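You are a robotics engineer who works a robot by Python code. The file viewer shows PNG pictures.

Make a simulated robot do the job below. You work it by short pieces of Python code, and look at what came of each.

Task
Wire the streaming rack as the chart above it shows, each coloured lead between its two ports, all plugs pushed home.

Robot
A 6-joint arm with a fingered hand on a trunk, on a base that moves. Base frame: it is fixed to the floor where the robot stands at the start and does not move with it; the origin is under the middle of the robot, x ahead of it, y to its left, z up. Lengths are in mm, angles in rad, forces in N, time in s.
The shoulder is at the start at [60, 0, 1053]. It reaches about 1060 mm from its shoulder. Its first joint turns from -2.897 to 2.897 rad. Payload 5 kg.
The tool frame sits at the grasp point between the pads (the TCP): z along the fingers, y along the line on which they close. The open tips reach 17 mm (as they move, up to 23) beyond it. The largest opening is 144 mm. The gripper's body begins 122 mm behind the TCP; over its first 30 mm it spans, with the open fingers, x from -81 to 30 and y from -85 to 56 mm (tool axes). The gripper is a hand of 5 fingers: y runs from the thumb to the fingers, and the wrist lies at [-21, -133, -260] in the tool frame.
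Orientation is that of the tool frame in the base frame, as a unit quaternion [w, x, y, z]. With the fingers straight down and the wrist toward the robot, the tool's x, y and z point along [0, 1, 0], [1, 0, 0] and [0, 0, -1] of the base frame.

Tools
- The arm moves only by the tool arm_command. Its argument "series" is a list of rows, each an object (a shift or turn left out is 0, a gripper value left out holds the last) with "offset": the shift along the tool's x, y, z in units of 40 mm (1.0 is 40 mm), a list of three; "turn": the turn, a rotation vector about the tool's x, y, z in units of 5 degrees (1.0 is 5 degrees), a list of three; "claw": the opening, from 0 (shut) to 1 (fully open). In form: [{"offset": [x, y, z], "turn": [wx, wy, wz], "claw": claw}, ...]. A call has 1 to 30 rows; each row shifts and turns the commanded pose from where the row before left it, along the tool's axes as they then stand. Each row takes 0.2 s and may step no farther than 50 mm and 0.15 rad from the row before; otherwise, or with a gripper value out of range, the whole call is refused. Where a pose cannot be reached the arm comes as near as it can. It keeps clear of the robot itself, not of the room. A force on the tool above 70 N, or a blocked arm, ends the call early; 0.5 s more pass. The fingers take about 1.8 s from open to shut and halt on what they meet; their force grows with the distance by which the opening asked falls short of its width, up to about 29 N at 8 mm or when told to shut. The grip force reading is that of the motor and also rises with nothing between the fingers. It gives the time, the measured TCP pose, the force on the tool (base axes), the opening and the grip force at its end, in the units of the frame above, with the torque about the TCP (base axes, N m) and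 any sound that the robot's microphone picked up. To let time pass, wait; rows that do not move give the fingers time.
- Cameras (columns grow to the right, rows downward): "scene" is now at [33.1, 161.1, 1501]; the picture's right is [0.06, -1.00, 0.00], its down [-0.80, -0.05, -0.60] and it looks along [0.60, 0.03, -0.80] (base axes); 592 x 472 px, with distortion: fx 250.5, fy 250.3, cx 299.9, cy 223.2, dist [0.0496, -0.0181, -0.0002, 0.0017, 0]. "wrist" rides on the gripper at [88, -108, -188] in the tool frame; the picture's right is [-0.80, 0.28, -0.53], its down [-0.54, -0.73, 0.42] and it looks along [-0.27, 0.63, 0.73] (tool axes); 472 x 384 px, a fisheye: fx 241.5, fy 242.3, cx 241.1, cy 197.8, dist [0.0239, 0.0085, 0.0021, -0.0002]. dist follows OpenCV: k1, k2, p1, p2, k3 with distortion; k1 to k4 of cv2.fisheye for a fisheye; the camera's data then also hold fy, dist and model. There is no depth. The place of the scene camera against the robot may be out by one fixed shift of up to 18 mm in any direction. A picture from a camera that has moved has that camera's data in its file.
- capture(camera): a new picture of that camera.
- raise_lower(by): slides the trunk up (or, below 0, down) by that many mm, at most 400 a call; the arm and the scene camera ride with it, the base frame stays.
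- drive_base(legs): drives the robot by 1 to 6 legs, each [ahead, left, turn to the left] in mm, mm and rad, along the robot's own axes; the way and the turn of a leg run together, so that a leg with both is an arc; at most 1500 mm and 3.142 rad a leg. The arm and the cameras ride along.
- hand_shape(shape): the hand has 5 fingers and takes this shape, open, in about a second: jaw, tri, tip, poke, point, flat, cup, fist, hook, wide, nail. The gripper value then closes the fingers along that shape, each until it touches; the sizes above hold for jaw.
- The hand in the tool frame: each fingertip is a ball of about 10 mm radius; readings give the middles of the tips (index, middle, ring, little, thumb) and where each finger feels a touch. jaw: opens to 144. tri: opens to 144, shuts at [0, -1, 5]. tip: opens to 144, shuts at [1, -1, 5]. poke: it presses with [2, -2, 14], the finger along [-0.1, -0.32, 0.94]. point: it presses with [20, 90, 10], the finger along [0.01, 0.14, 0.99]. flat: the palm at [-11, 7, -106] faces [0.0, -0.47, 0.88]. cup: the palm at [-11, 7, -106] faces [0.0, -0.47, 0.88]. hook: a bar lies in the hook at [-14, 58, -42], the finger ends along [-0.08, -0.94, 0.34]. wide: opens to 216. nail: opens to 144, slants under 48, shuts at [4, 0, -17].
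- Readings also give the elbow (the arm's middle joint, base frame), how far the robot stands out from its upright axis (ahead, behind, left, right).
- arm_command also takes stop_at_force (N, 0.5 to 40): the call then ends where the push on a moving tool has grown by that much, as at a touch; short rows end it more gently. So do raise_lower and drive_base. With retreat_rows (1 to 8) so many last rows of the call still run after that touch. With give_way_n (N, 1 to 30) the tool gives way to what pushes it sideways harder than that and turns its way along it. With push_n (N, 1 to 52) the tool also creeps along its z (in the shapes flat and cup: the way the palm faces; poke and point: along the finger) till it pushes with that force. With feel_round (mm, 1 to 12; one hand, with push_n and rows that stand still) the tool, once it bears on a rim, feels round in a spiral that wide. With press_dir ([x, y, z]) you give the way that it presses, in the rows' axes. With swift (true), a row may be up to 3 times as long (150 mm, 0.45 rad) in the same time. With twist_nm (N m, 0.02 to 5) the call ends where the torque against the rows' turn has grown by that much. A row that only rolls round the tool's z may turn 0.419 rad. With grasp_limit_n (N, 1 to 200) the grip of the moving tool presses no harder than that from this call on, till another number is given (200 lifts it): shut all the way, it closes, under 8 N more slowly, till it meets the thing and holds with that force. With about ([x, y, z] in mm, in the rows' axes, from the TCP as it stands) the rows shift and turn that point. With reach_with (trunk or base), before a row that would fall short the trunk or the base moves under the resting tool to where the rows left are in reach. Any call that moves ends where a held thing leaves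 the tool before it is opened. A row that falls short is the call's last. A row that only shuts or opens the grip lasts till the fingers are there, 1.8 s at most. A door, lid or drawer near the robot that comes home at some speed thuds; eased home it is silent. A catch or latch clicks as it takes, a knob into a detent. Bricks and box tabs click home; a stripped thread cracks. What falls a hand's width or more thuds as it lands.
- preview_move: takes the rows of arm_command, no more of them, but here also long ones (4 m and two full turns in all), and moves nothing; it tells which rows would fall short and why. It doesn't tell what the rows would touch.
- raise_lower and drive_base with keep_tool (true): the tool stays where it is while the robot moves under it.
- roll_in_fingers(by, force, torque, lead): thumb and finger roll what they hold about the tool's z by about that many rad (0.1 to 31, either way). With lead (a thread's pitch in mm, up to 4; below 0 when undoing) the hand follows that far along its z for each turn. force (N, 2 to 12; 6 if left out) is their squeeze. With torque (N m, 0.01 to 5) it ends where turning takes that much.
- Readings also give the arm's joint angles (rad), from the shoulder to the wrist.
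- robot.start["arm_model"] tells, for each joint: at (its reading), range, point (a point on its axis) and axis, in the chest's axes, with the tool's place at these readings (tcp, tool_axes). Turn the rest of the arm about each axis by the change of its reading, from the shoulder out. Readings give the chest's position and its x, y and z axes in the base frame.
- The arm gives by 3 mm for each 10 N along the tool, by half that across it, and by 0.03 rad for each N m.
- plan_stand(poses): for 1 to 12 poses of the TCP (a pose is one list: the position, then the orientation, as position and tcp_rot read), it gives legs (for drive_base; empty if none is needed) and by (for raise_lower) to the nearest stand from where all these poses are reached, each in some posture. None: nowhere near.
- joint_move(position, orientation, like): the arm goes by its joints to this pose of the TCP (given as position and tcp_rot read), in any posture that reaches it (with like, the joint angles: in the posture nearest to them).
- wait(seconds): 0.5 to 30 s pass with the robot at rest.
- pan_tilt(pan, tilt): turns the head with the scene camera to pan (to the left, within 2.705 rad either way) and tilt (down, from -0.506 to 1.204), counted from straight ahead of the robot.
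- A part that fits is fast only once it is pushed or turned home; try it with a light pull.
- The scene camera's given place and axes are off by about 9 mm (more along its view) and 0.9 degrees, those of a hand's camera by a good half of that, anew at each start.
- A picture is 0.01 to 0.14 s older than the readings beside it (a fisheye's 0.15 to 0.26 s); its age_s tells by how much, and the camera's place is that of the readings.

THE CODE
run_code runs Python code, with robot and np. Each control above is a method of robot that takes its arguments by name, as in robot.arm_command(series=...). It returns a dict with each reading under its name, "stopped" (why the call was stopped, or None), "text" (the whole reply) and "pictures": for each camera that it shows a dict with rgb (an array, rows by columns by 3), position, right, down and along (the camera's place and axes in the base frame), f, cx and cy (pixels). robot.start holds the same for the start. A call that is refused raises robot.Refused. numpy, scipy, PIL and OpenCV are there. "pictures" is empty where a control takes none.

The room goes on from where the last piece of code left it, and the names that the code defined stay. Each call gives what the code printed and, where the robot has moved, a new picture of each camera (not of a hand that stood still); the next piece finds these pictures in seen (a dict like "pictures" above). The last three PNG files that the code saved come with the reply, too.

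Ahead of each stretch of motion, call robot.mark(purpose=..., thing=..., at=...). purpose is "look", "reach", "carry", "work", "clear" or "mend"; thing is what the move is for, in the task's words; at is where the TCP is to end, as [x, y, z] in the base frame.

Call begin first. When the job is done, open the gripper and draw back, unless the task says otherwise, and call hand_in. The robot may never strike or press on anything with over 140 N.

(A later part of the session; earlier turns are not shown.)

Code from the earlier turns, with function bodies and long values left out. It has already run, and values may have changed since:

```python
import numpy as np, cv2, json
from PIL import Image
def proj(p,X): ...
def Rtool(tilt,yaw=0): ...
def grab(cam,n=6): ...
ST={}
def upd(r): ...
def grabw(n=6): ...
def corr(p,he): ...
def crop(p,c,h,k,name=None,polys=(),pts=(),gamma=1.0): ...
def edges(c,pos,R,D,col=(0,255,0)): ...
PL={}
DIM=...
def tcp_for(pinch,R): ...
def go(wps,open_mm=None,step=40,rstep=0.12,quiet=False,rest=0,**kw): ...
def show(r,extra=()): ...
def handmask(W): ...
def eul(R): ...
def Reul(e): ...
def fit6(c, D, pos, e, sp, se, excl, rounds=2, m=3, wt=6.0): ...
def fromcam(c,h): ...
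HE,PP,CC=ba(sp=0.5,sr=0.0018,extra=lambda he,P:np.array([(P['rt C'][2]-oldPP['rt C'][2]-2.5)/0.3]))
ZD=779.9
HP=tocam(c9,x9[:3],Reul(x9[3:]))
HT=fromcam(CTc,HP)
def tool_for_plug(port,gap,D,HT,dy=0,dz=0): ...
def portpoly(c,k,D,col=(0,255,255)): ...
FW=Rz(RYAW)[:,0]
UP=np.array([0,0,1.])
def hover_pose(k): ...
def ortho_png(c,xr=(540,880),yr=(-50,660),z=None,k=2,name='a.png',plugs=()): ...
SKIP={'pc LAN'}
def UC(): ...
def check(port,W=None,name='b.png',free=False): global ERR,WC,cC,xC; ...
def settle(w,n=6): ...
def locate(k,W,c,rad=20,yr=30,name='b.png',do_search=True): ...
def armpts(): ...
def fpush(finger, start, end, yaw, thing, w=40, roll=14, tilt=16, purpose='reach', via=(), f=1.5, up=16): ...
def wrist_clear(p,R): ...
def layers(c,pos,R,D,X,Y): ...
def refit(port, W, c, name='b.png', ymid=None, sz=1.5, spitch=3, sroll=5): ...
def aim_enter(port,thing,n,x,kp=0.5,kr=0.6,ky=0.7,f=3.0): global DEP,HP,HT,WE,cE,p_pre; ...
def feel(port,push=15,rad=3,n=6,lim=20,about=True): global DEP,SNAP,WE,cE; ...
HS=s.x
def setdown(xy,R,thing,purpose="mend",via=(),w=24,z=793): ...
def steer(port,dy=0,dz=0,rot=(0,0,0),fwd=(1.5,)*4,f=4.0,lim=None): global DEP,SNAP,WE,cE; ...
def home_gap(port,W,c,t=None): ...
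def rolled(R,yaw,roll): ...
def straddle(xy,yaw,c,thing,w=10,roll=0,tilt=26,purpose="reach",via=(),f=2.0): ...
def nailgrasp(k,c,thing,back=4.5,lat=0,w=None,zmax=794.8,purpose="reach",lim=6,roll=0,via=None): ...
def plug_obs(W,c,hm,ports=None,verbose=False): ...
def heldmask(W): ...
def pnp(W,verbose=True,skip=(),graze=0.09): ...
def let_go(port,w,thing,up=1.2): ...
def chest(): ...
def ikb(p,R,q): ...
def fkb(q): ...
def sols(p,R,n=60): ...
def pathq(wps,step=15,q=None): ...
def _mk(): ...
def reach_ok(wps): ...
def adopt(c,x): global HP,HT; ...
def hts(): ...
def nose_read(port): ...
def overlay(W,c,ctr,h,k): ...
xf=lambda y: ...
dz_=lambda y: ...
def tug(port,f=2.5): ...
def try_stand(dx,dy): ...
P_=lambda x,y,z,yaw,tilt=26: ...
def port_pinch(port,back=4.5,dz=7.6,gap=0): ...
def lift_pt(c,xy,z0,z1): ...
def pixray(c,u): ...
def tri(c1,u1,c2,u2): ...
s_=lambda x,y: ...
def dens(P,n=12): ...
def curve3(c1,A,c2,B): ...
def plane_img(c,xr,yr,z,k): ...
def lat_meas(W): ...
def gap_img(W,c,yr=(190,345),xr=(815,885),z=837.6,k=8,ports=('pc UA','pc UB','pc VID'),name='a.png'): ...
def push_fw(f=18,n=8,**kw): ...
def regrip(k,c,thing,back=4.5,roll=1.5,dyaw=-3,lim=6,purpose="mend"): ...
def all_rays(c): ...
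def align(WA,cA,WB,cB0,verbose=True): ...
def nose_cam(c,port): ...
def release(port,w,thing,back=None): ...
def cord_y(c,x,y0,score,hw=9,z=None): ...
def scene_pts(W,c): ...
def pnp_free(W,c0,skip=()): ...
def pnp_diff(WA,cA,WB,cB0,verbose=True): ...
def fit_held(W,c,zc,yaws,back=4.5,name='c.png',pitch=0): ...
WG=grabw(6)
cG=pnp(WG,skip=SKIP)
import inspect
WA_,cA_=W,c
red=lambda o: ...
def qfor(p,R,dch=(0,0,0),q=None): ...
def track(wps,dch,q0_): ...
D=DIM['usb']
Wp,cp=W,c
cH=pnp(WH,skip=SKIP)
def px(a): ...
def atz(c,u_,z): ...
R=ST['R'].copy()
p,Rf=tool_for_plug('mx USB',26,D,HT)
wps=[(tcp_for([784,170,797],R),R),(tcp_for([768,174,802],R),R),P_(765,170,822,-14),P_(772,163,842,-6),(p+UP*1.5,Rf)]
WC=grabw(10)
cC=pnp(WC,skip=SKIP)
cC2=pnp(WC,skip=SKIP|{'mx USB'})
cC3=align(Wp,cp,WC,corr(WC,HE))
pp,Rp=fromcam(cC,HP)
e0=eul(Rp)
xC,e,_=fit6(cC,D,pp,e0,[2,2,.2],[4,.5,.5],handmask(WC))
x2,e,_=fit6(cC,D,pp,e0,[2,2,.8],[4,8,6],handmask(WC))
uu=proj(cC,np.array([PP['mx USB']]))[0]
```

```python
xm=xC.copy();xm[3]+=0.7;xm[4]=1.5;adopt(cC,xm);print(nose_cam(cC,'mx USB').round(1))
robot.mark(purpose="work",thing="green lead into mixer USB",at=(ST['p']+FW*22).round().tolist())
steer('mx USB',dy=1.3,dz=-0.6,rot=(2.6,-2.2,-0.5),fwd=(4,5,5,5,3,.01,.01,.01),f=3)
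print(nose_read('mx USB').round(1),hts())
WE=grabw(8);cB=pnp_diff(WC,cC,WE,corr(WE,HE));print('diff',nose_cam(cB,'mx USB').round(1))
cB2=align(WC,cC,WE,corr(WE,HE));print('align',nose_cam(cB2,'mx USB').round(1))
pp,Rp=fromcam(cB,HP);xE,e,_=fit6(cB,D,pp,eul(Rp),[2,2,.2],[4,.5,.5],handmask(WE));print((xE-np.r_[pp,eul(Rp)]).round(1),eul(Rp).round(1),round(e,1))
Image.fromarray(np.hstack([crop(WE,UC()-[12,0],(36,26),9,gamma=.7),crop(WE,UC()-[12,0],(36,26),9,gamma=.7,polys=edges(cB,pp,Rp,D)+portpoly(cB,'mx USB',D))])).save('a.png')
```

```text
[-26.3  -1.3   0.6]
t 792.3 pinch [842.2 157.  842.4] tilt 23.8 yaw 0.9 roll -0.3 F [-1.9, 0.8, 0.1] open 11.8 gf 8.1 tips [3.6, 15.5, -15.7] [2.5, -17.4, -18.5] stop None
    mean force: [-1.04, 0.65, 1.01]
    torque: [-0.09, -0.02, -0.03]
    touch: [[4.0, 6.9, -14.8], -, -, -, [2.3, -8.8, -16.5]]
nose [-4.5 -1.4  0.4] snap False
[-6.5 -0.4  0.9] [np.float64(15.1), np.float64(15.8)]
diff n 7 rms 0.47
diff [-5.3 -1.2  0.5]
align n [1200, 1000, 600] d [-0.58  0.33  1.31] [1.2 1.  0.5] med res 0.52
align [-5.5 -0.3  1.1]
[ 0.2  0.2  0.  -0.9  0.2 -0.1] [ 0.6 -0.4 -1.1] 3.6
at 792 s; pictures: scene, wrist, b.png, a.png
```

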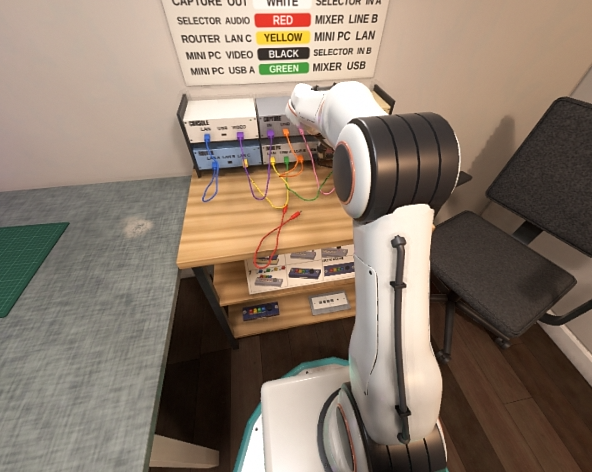

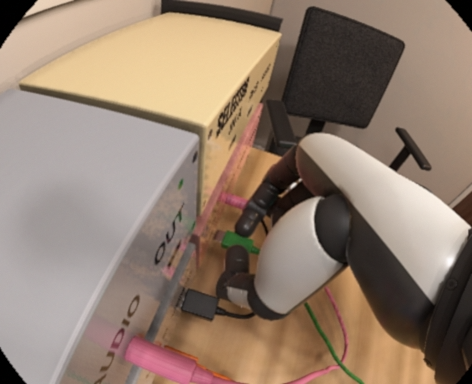

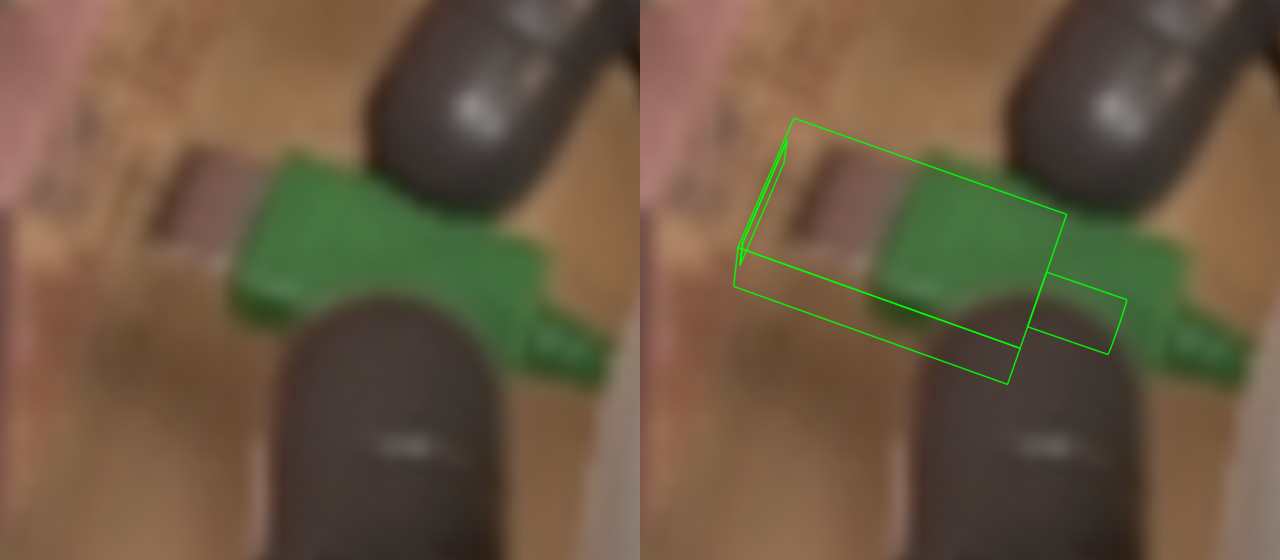

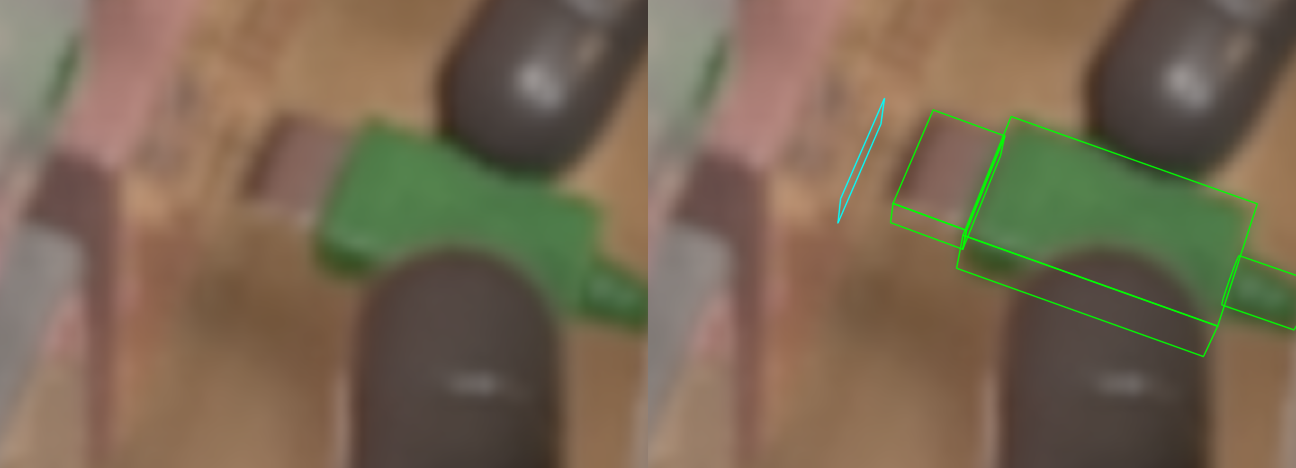

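```python
steer('mx USB',dy=0.7,dz=-0.7,rot=(0.8,-1.3,-1.2),fwd=(0.5,1,1)+(1.3,)*6,f=3.5)
print(nose_read('mx USB').round(1),hts())
WE2=grabw(6);cB3=align(WE,cB,WE2,corr(WE2,HE));print('align',nose_cam(cB3,'mx USB').round(1))
```

```text
t 794.4 pinch [849.3 157.6 841.3] tilt 22.5 yaw 1.8 roll 0.9 F [0.3, 0.2, 0.3] open 11.6 gf 7.1 tips [3.6, 15.5, -15.7] [2.5, -17.4, -18.5] stop stopped in row 8: the force on the tool changed by as much as was asked; the commanded pose now lies on the row's line, as far along as the tool got
    torque: [0.0, 0.02, 0.02]
    touch: [[4.0, 7.1, -15.0], -, -, -, [2.4, -8.5, -16.4]]
    stopped in row 8: the force on the tool changed by as much as was asked; the commanded pose now lies on the row's line, as far along as the tool got
nose [1.6 0.7 0.7] snap False
[ 0.5  0.3 -0.8] [np.float64(15.2), np.float64(15.8)]
align n [1200, 1000, 600] d [-10.12  11.08  -3.05] [-21.2 -12.   37.3] med res 0.3
align [-3.   8.4 -0.2]
at 794 s; pictures: scene, wrist, b.png
```

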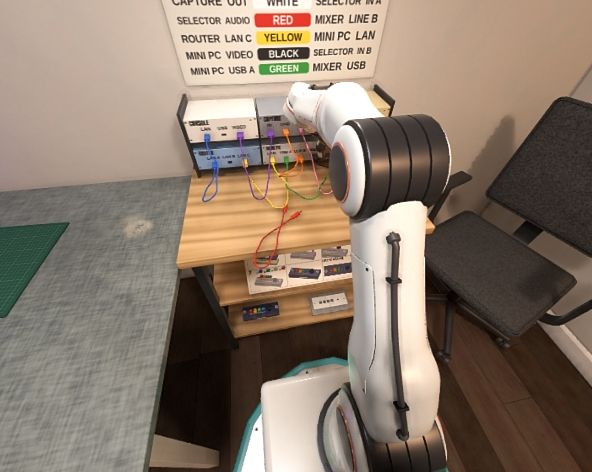

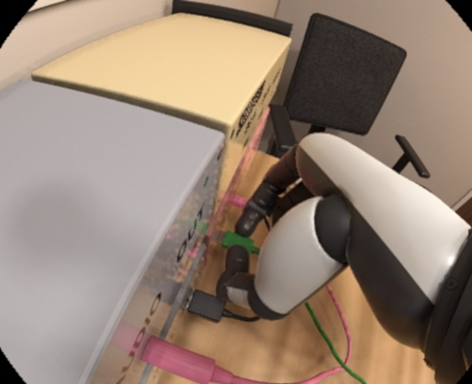

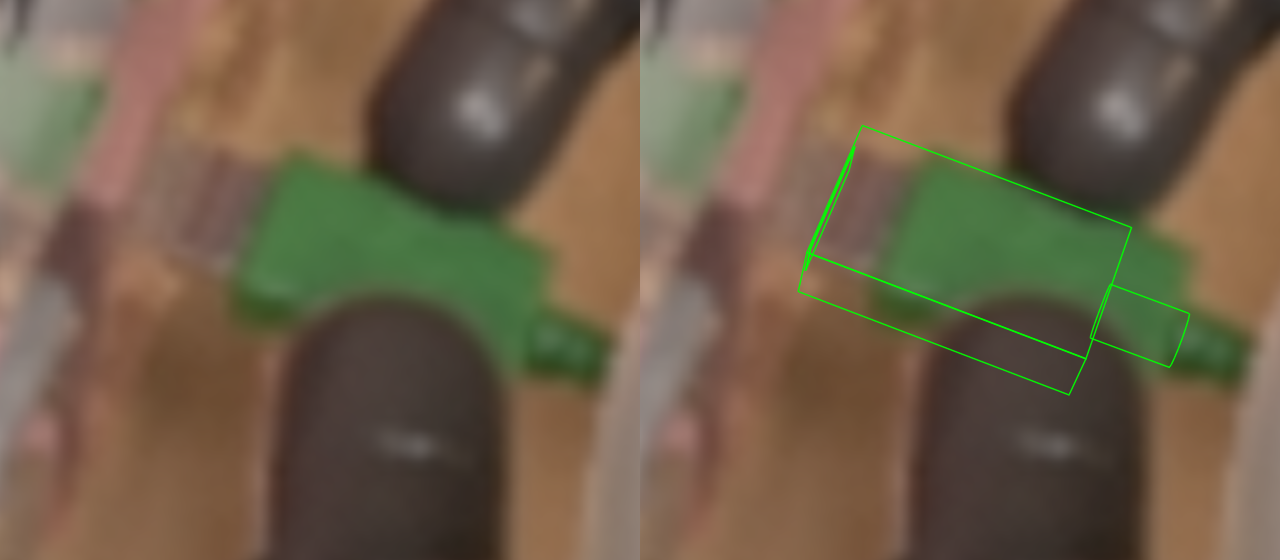

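```python
steer('mx USB',fwd=(1,)+(1.8,)*7,f=16,lim=20);print(nose_read('mx USB').round(1),hts())
```

```text
t 796.5 pinch [859.7 157.2 842.5] tilt 22.6 yaw 1.6 roll 0.8 F [-14.0, 0.0, 4.5] open 10.2 gf 20.1 tips [5.3, 14.9, -16.6] [0.9, -15.7, -19.3] stop None
    torque: [-0.02, -0.23, -0.07]
    touch: [[0.9, 8.6, -9.8], -, -, -, [-1.8, -8.0, -11.4]]
    heard: snap
nose [11.4  0.1  1.6] snap True
[10.9 -0.3  0.4] [np.float64(9.2), np.float64(9.5)]
at 797 s; pictures: scene, wrist, b.png
```

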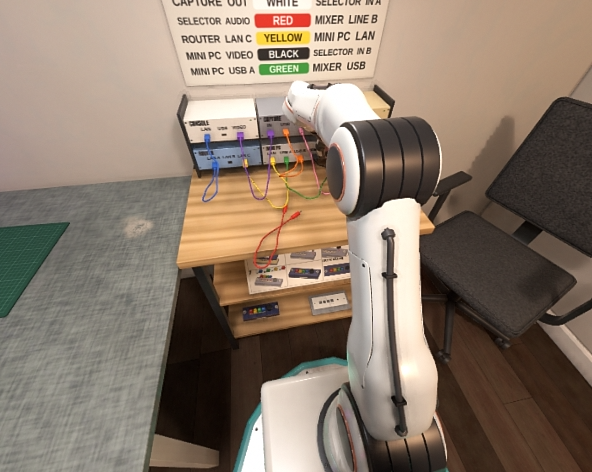

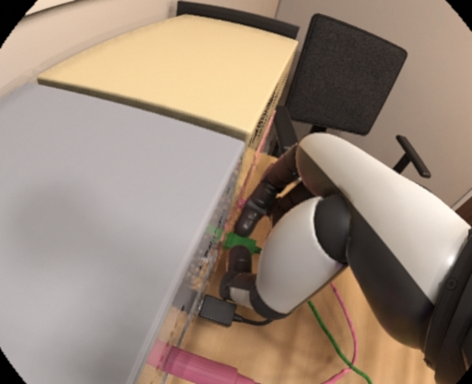

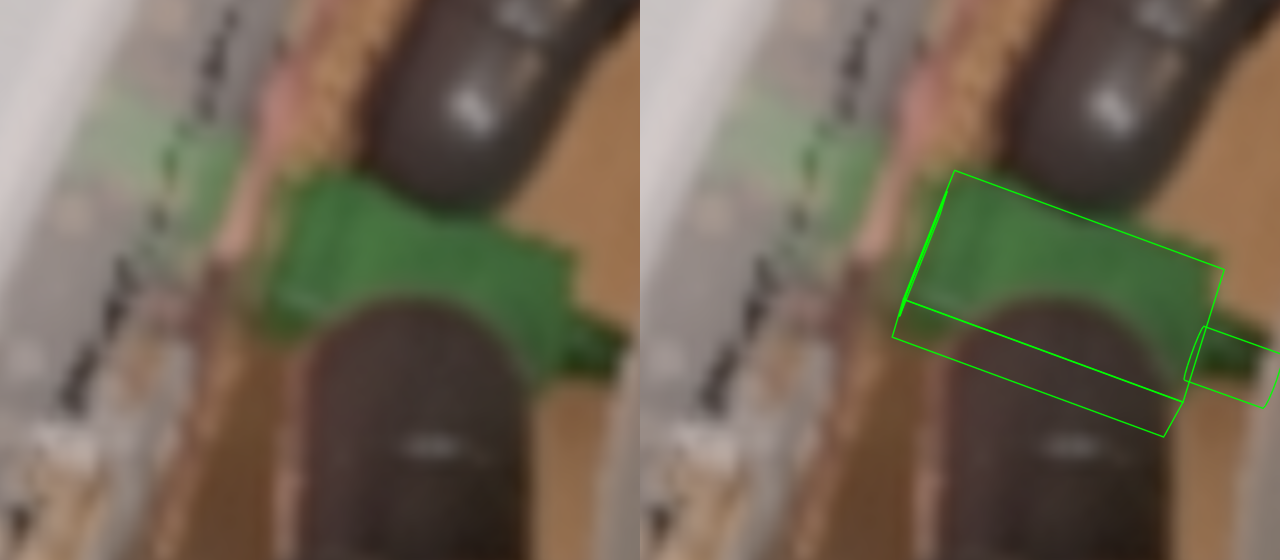

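```python
Wm=grabw(10);cm=pnp(Wm,skip=SKIP|{'mx USB'})
uu=proj(cm,np.array([PP['pc VID']-FW*10]))[0];ims=[crop(Wm,uu,(30,20),9,gamma=.7)]
uu=proj(cm,np.array([PP['cap AUD']-FW*10]))[0];ims.append(crop(Wm,uu,(30,20),9,gamma=.7));Image.fromarray(np.hstack(ims)).save('a.png')
PL['k2']={'pos':np.array([756,72,ZD+5.5]),'yaw':91.}
locate('k2',WG,cG,rad=15,yr=20,name='c.png')
locate('k2',WA_,cA_,rad=15,yr=20,name='b.png')
print(DIM['hdmi'])
```

```text
pnp: too few
search k2 score 0.34 [751.  72.  83.]
k2 [752.   72.9 785.1  78.2] moved [ 1.   0.9  0.  -4.8] rms 7.8
search k2 score 0.58 [755.   76.9  82.2]
k2 [754.7  76.7 785.1  86.3] moved [-0.3 -0.2  0.  -2.9] rms 6.9
{'L': 27.5, 'W': 19, 'H': 10.3, 'l': 8.5, 'w': 14, 'h': 4.5, 'lr': 8, 'dr': 6}
at 797 s; pictures: a.png, c.png, b.png
```

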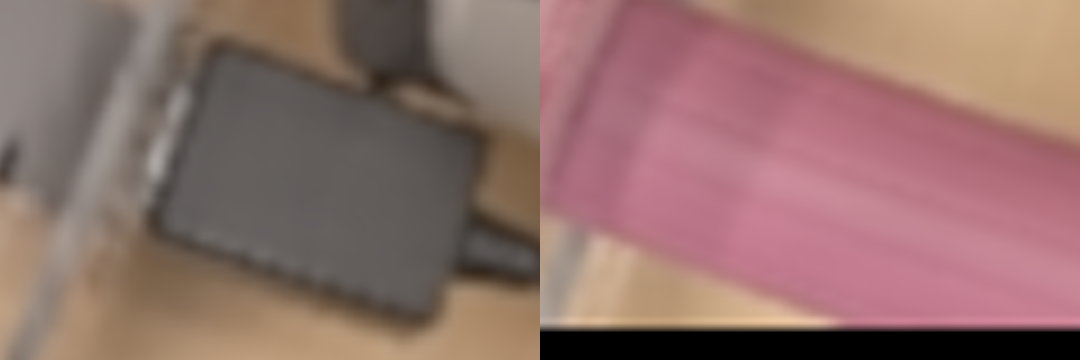

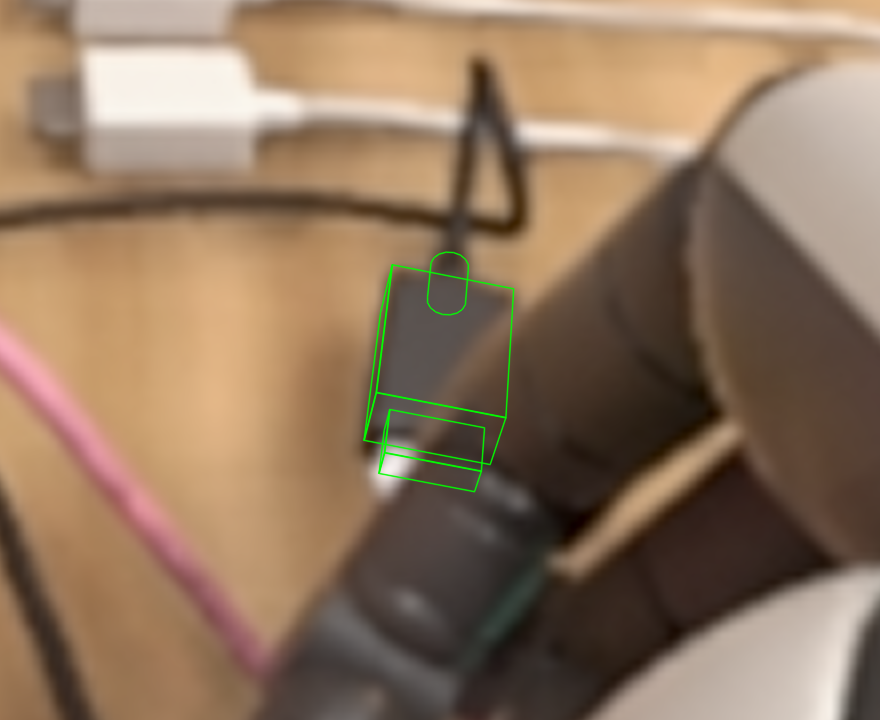

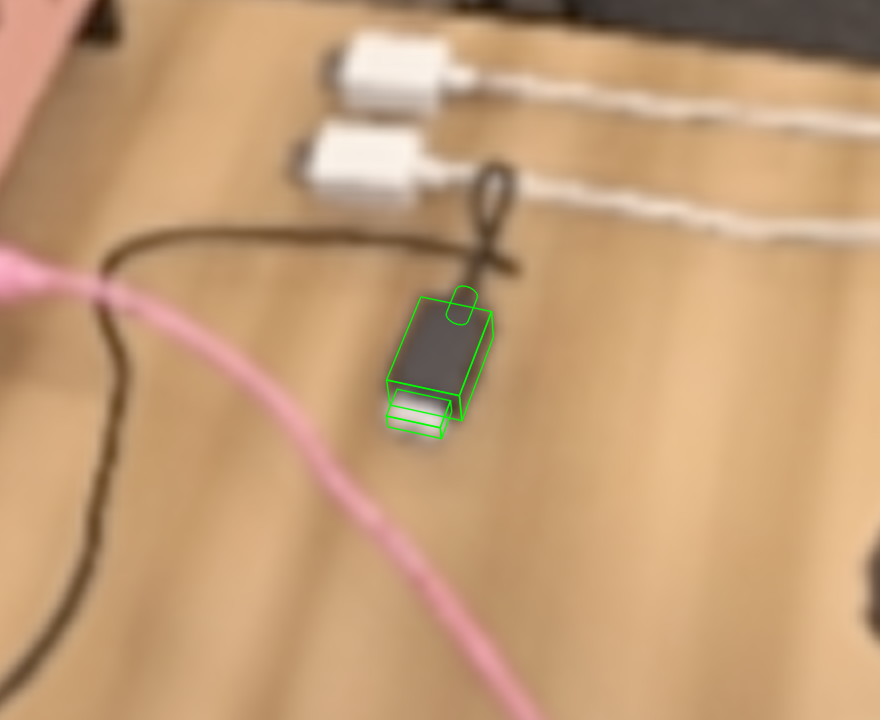

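```python
wps=release('mx USB',19,"green lead")
ph,Rh=hover_pose('k2');ph=ph+[0,8,12]
wps+=[P_(815,152,890,5,tilt=25),P_(775,115,900,35),P_(757,75,875,72),(ph,Rh)]
if reach_ok(wps):
    robot.mark(purpose="reach",thing="black lead",at=ph.round().tolist())
    go(wps[:3],step=22,grasp_limit_n=10,quiet=True)
    go(wps[3:],open_mm=27,step=25,rstep=.11,rest=3)
    WH=grabw(6);cH=pnp(WH,skip=SKIP);locate('k2',WH,cH,rad=12,yr=15)
    crop(WH,(236,192),(236,192),2.4,'a.png')
```

```text
t 798.2 pinch [857.5 157.9 843.6] tilt 22.7 yaw 1.8 roll 0.9 F [0.2, 0.1, 2.3] open 18.7 gf 0.1 tips [5.2, 18.8, -16.0] [1.1, -19.7, -18.6] stop None
    mean force: [-0.57, -0.48, 1.97]
    touch: [[1.2, 45.3, -14.2], -, -, -, [-6.3, -58.0, -17.9]]
ik err 0.0 margins [2.24 1.56 0.78 1.75 1.63 1.33] end [ 0.62  0.43  0.    1.51  0.53  1.13 -1.12]
t 803.4 pinch [752.5  58.8 828.3] tilt 26.3 yaw 86.3 roll -0.4 F [-0.6, -0.5, -0.4] open 25.2 gf 0.0 tips [3.7, 23.6, -15.6] [3.4, -24.4, -18.3] stop None
    mean force: [-0.13, -0.35, -0.21]
pnp n 14 shift px [1.73 1.17] d [-1.4 -1.7  0.3] [ 0.1 -3.8  0.2] rms 0.11
search k2 score 0.58 [755.7  79.7  79.3]
k2 [754.2  77.2 785.   81.8] moved [-0.8  1.  -0.  -4.5] rms 4.6
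at 803 s; pictures: scene, wrist, b.png, a.png
```

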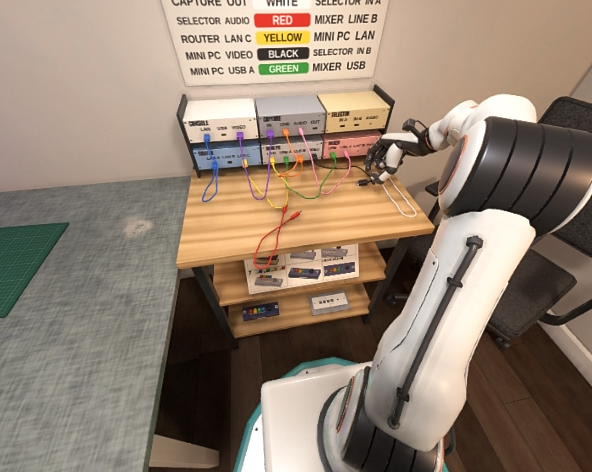

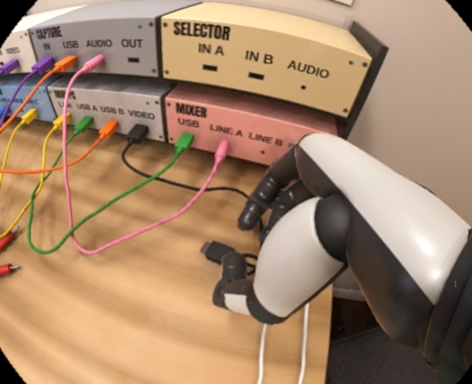

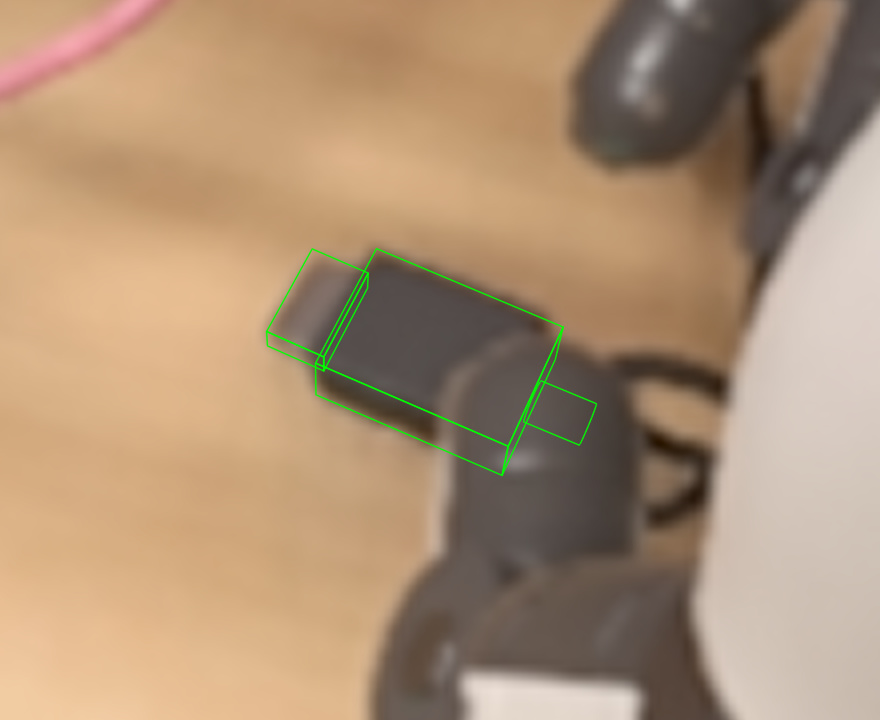

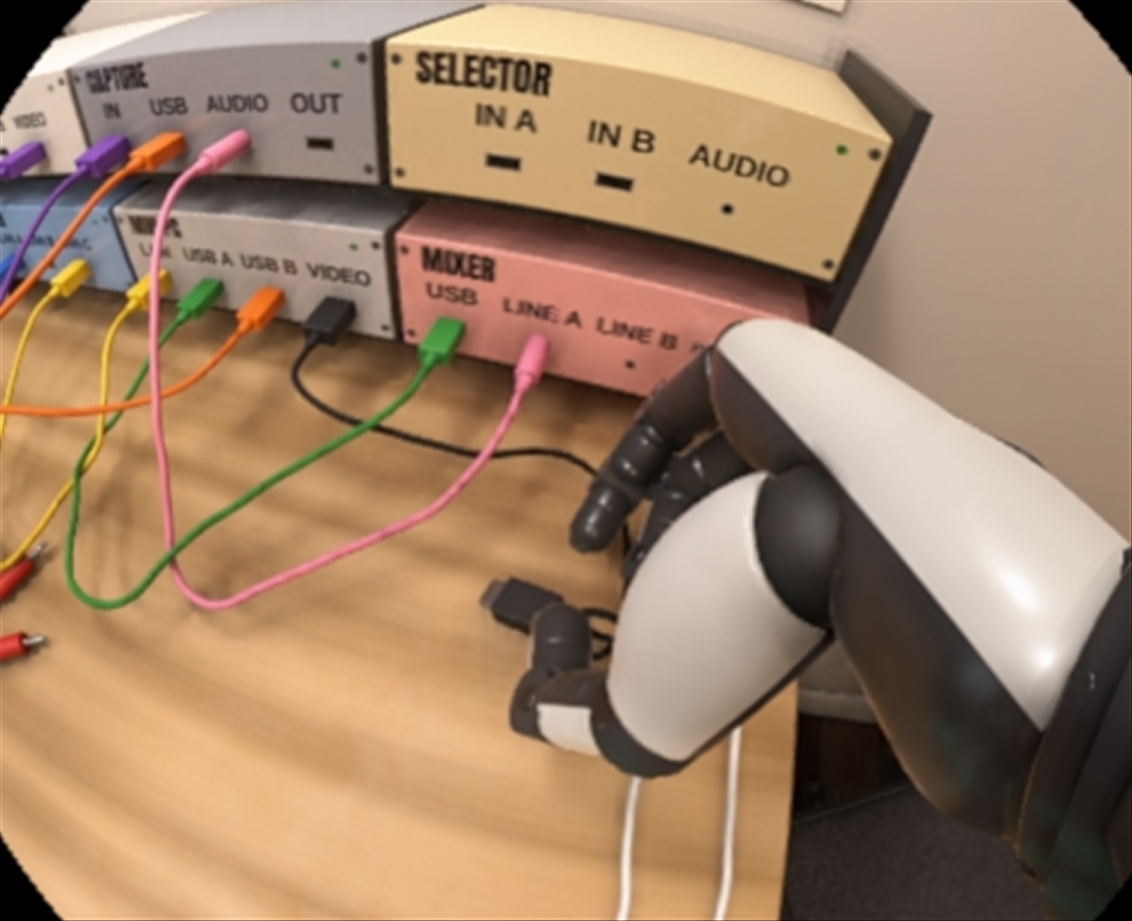

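```python
PL['k2']['yaw']=80.5
ok=nailgrasp('k2',cH,"black lead",back=3.8,w=27,roll=1.0,lim=7.5);print(ok,hts())
```

```text
ik err 0.0 margins [2.28 1.65 0.93 2.24 1.91 1.96] end [ 0.59  0.4   0.    1.64  0.62  0.95 -1.04]
t 806.1 pinch [753.7  73.3 794.6] tilt 25.6 yaw 80.7 roll -0.7 F [0.0, 0.2, 2.0] open 27.0 gf 0.0 tips [4.0, 24.8, -15.1] [3.4, -24.4, -18.3] stop stopped in row 9: the force on the tool changed by as much as was asked; the commanded pose now lies on the row's line, as far along as the tool got
    touch: [-, -, [-47.7, 34.8, -40.6], -, -]
    stopped in row 9: the force on the tool changed by as much as was asked; the commanded pose now lies on the row's line, as far along as the tool got
aim [753.6  73.5 791.5]
   ring [779.3  12.6 793.3]
t 808.9 pinch [752.1  71.4 793.3] tilt 25.8 yaw 80.6 roll -0.7 F [1.0, -0.1, 3.5] open 16.3 gf 7.4 tips [3.9, 17.1, -15.6] [3.2, -20.5, -18.7] stop None
    mean force: [0.48, 0.36, 3.34]
    torque: [0.0, -0.01, -0.02]
    touch: [[6.5, 10.1, -13.7], -, -, -, [2.7, -11.8, -16.8]]
   index [763.1  74.3 791.4]
   thumb [740.8  73.2 792.9]
pnp n 13 shift px [1.61 0.73] d [-1.2 -1.1  0.2] [-0.2 -2.4 -1.2] rms 0.12
held [754.1  77.7 785.   68.2  -0.   -0. ] rms 7.9 in tool [ 4.  -0.5 -7.7] yaw vs hand -12.5
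True [np.float64(15.2), np.float64(16.3)]
at 809 s; pictures: scene, wrist, c.png
```

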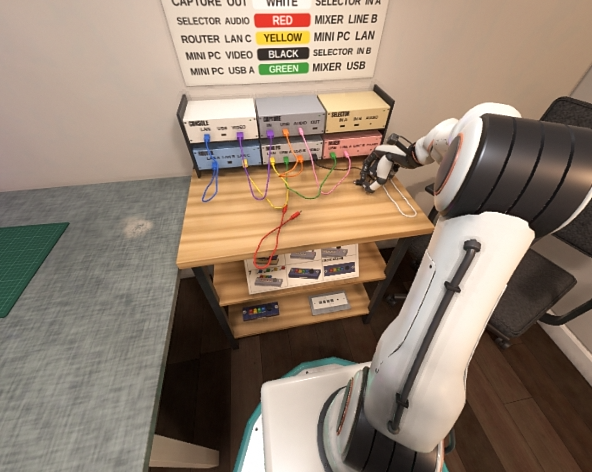

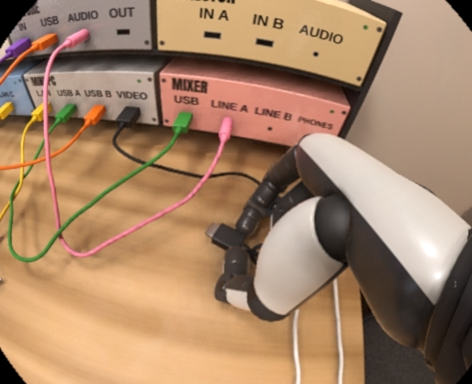

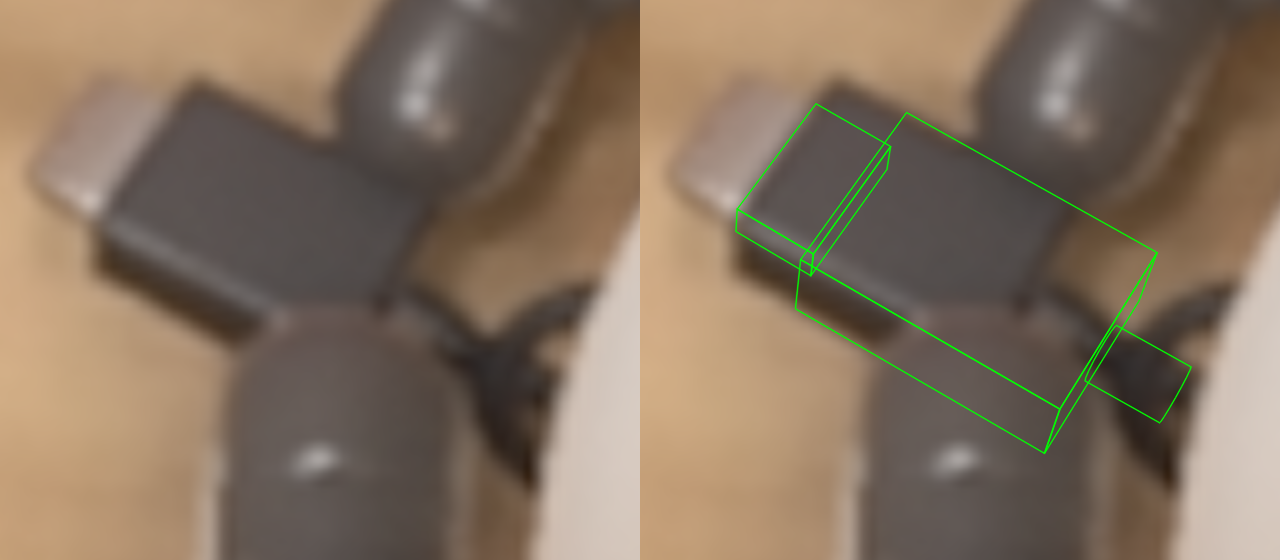

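```python
R=ST['R'].copy()
wps=[(tcp_for([752,71,806],R),R),P_(738,62,815,45),P_(715,52,817,0),P_(680,55,814,-45),P_(640,66,810,-75),P_(615,76,806,-86)]
if reach_ok(wps):
    robot.mark(purpose="carry",thing="black lead",at=wps[-1][0].round().tolist())
    go(wps,step=14,rstep=.12,rest=2);print(hts())
W=grabw(5);c=pnp(W,skip=SKIP);crop(W,(260,270),(130,110),4,'a.png',gamma=.7)
S=grab('scene',8);crop(S,(345,190),(85,55),7,'c.png')
```

```text
ik err 0.0 margins [2.27 1.54 0.56 1.56 0.61 0.65] end [ 0.11  0.52  0.    1.44 -1.29  2.26  2.35]
t 814.8 pinch [615.7  77.3 804.4] tilt 26.3 yaw -86.0 roll 0.1 F [0.5, 0.9, -0.7] open 16.0 gf 7.0 tips [3.9, 17.1, -15.6] [4.4, -20.4, -17.9] stop None
    mean force: [0.15, 0.44, -0.38]
    touch: [[5.5, 10.1, -13.0], -, -, -, [2.5, -11.0, -14.7]]
[np.float64(14.1), np.float64(14.3)]
pnp: too few
at 815 s; pictures: scene, wrist, a.png, c.png
```

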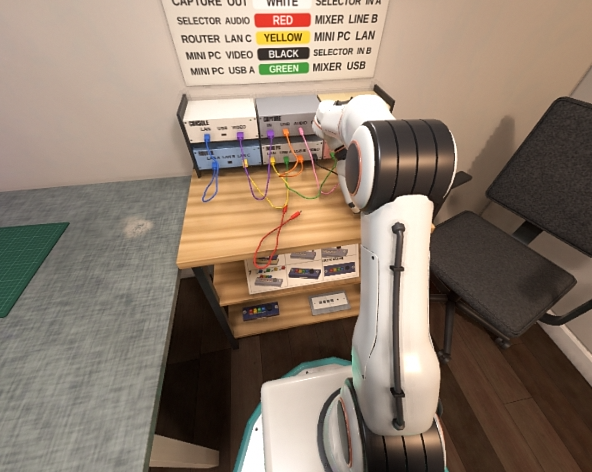

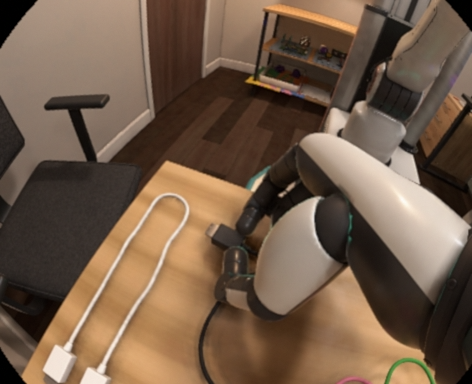

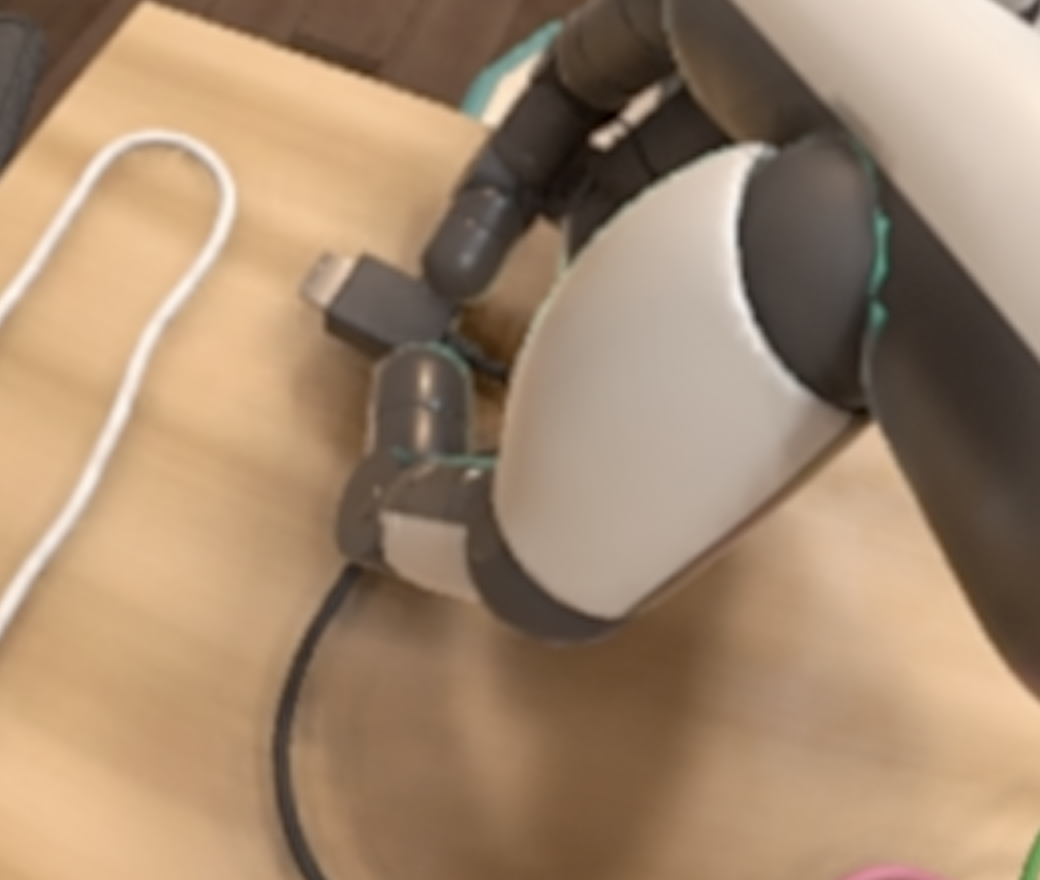

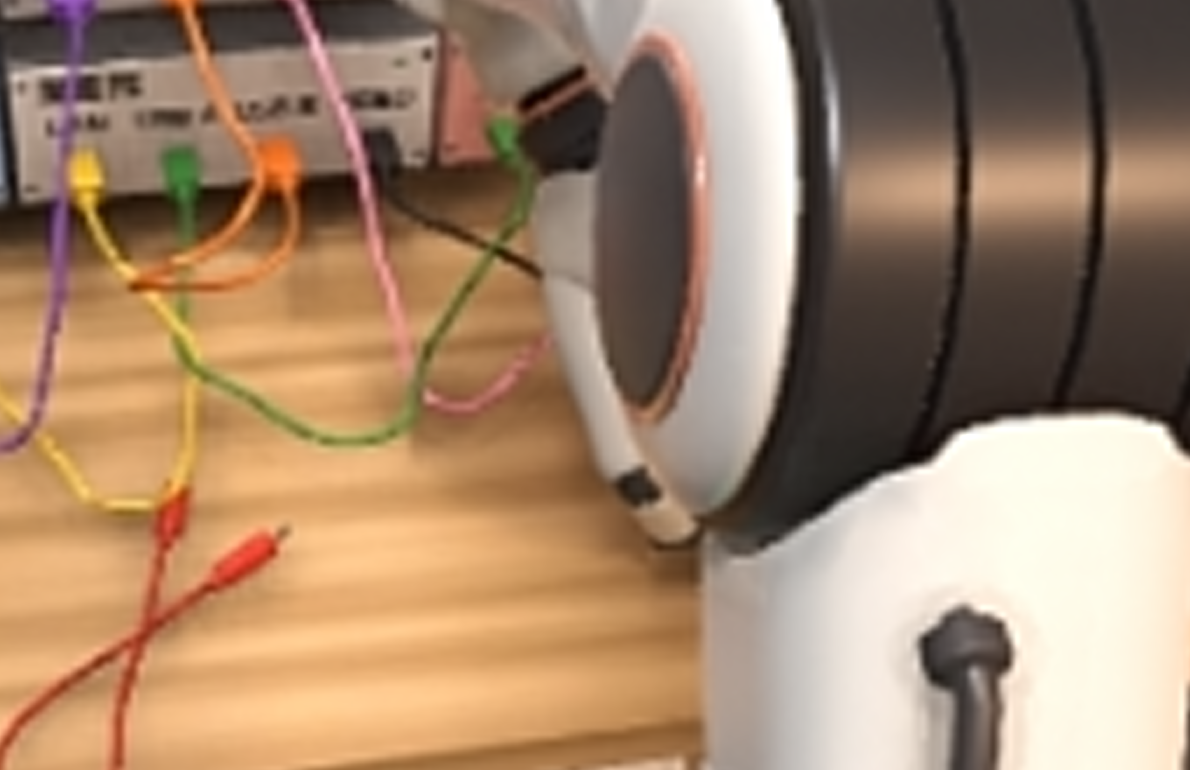

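```python
S=grab('scene',8);cS=corr(S,HS)
ortho_png(cS,(480,760),(220,480),z=ZD+5,k=3,name='c.png')
R=Rtool(26,-74)
e=np.array([580,112,793.5]);robot.mark(purpose="carry",thing="black lead",at=tcp_for(e,R).round().tolist())
wps=[(tcp_for([582,110,803],R),R)]
if reach_ok(wps+[(tcp_for(e,R),R)]):
    go(wps,step=12,rstep=.08,quiet=True)
    r=go([(tcp_for(e-[0,0,2],R),R)],step=3.5,stop_at_force=1.8)
    r=upd(robot.arm_command(series=[{'claw':26/144}]));show(r)
W=grabw(5);c=pnp(W,skip=SKIP);crop(W,(250,260),(100,85),5,'a.png',gamma=.7)
```

```text
ik err 0.0 margins [2.78 1.6  0.84 1.6  0.68 0.55] end [ 0.01  0.34  0.    1.73 -1.2   2.02  2.46]
t 818.1 pinch [580.4 111.1 794.3] tilt 25.9 yaw -74.0 roll -0.3 F [-0.4, -0.1, 2.1] open 15.9 gf 7.7 tips [3.9, 17.1, -15.6] [3.7, -18.1, -19.1] stop stopped in row 5: the force on the tool changed by as much as was asked; the commanded pose now lies on the row's line, as far along as the tool got
    touch: [[6.6, 10.3, -13.6], -, -, -, [3.1, -10.6, -14.5]]
    stopped in row 5: the force on the tool changed by as much as was asked; the commanded pose now lies on the row's line, as far along as the tool got
t 819.4 pinch [580.3 109.5 794.4] tilt 25.9 yaw -74.0 roll -0.3 F [-1.1, -0.3, 1.8] open 27.0 gf 0.0 tips [3.2, 24.1, -15.1] [2.6, -24.6, -18.5] stop None
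    mean force: [-0.44, -0.12, 1.71]
pnp: too few
at 820 s; pictures: scene, wrist, c.png, a.png
```

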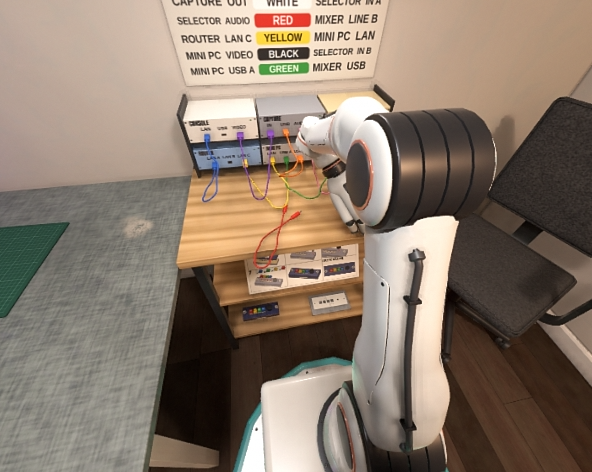

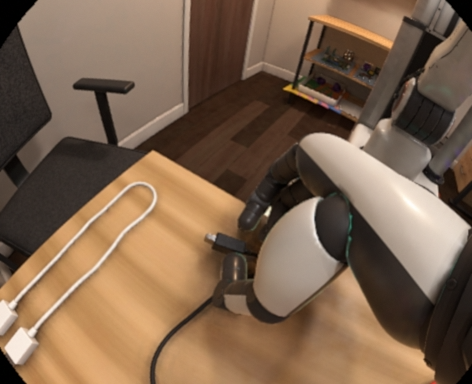

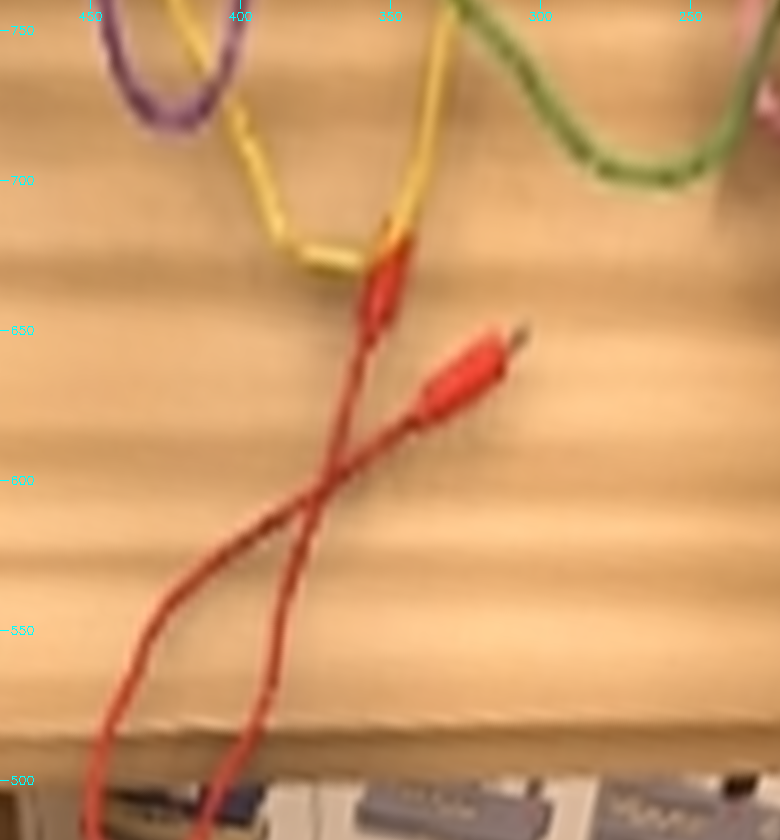

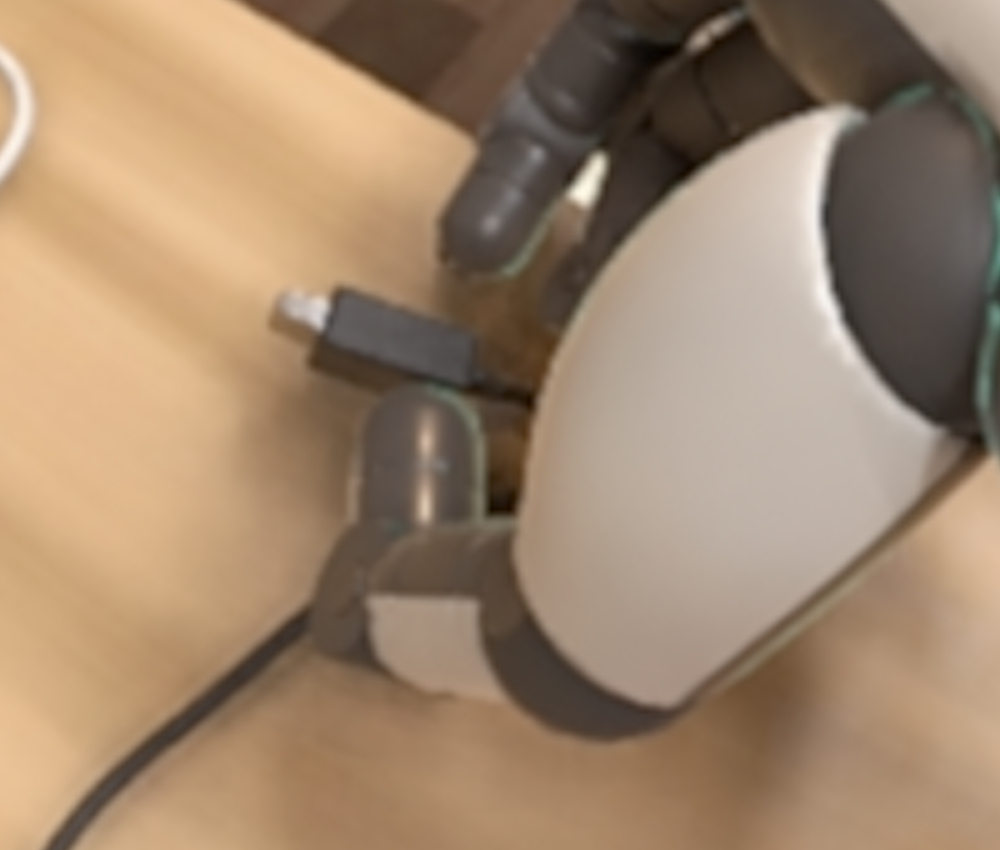

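```python
R=ST['R'].copy()
robot.mark(purpose="clear",thing="black lead",at=tcp_for([583,118,830],R).round().tolist())
go([(tcp_for([582,110,808],R),R),(tcp_for([580,128,835],R),R)],step=12,rest=2)
W=grabw(5);c=pnp(W,skip=SKIP);crop(W,(230,260),(100,85),5,'a.png',gamma=.7)
```

```text
t 821.1 pinch [580.5 128.6 833. ] tilt 25.9 yaw -74.0 roll -0.3 F [0.7, -0.5, 0.4] open 26.3 gf 0.1 tips [4.7, 22.8, -15.1] [4.8, -24.7, -17.7] stop None
    mean force: [0.2, -0.09, 0.18]
pnp: too few
at 821 s; pictures: scene, wrist, a.png
```

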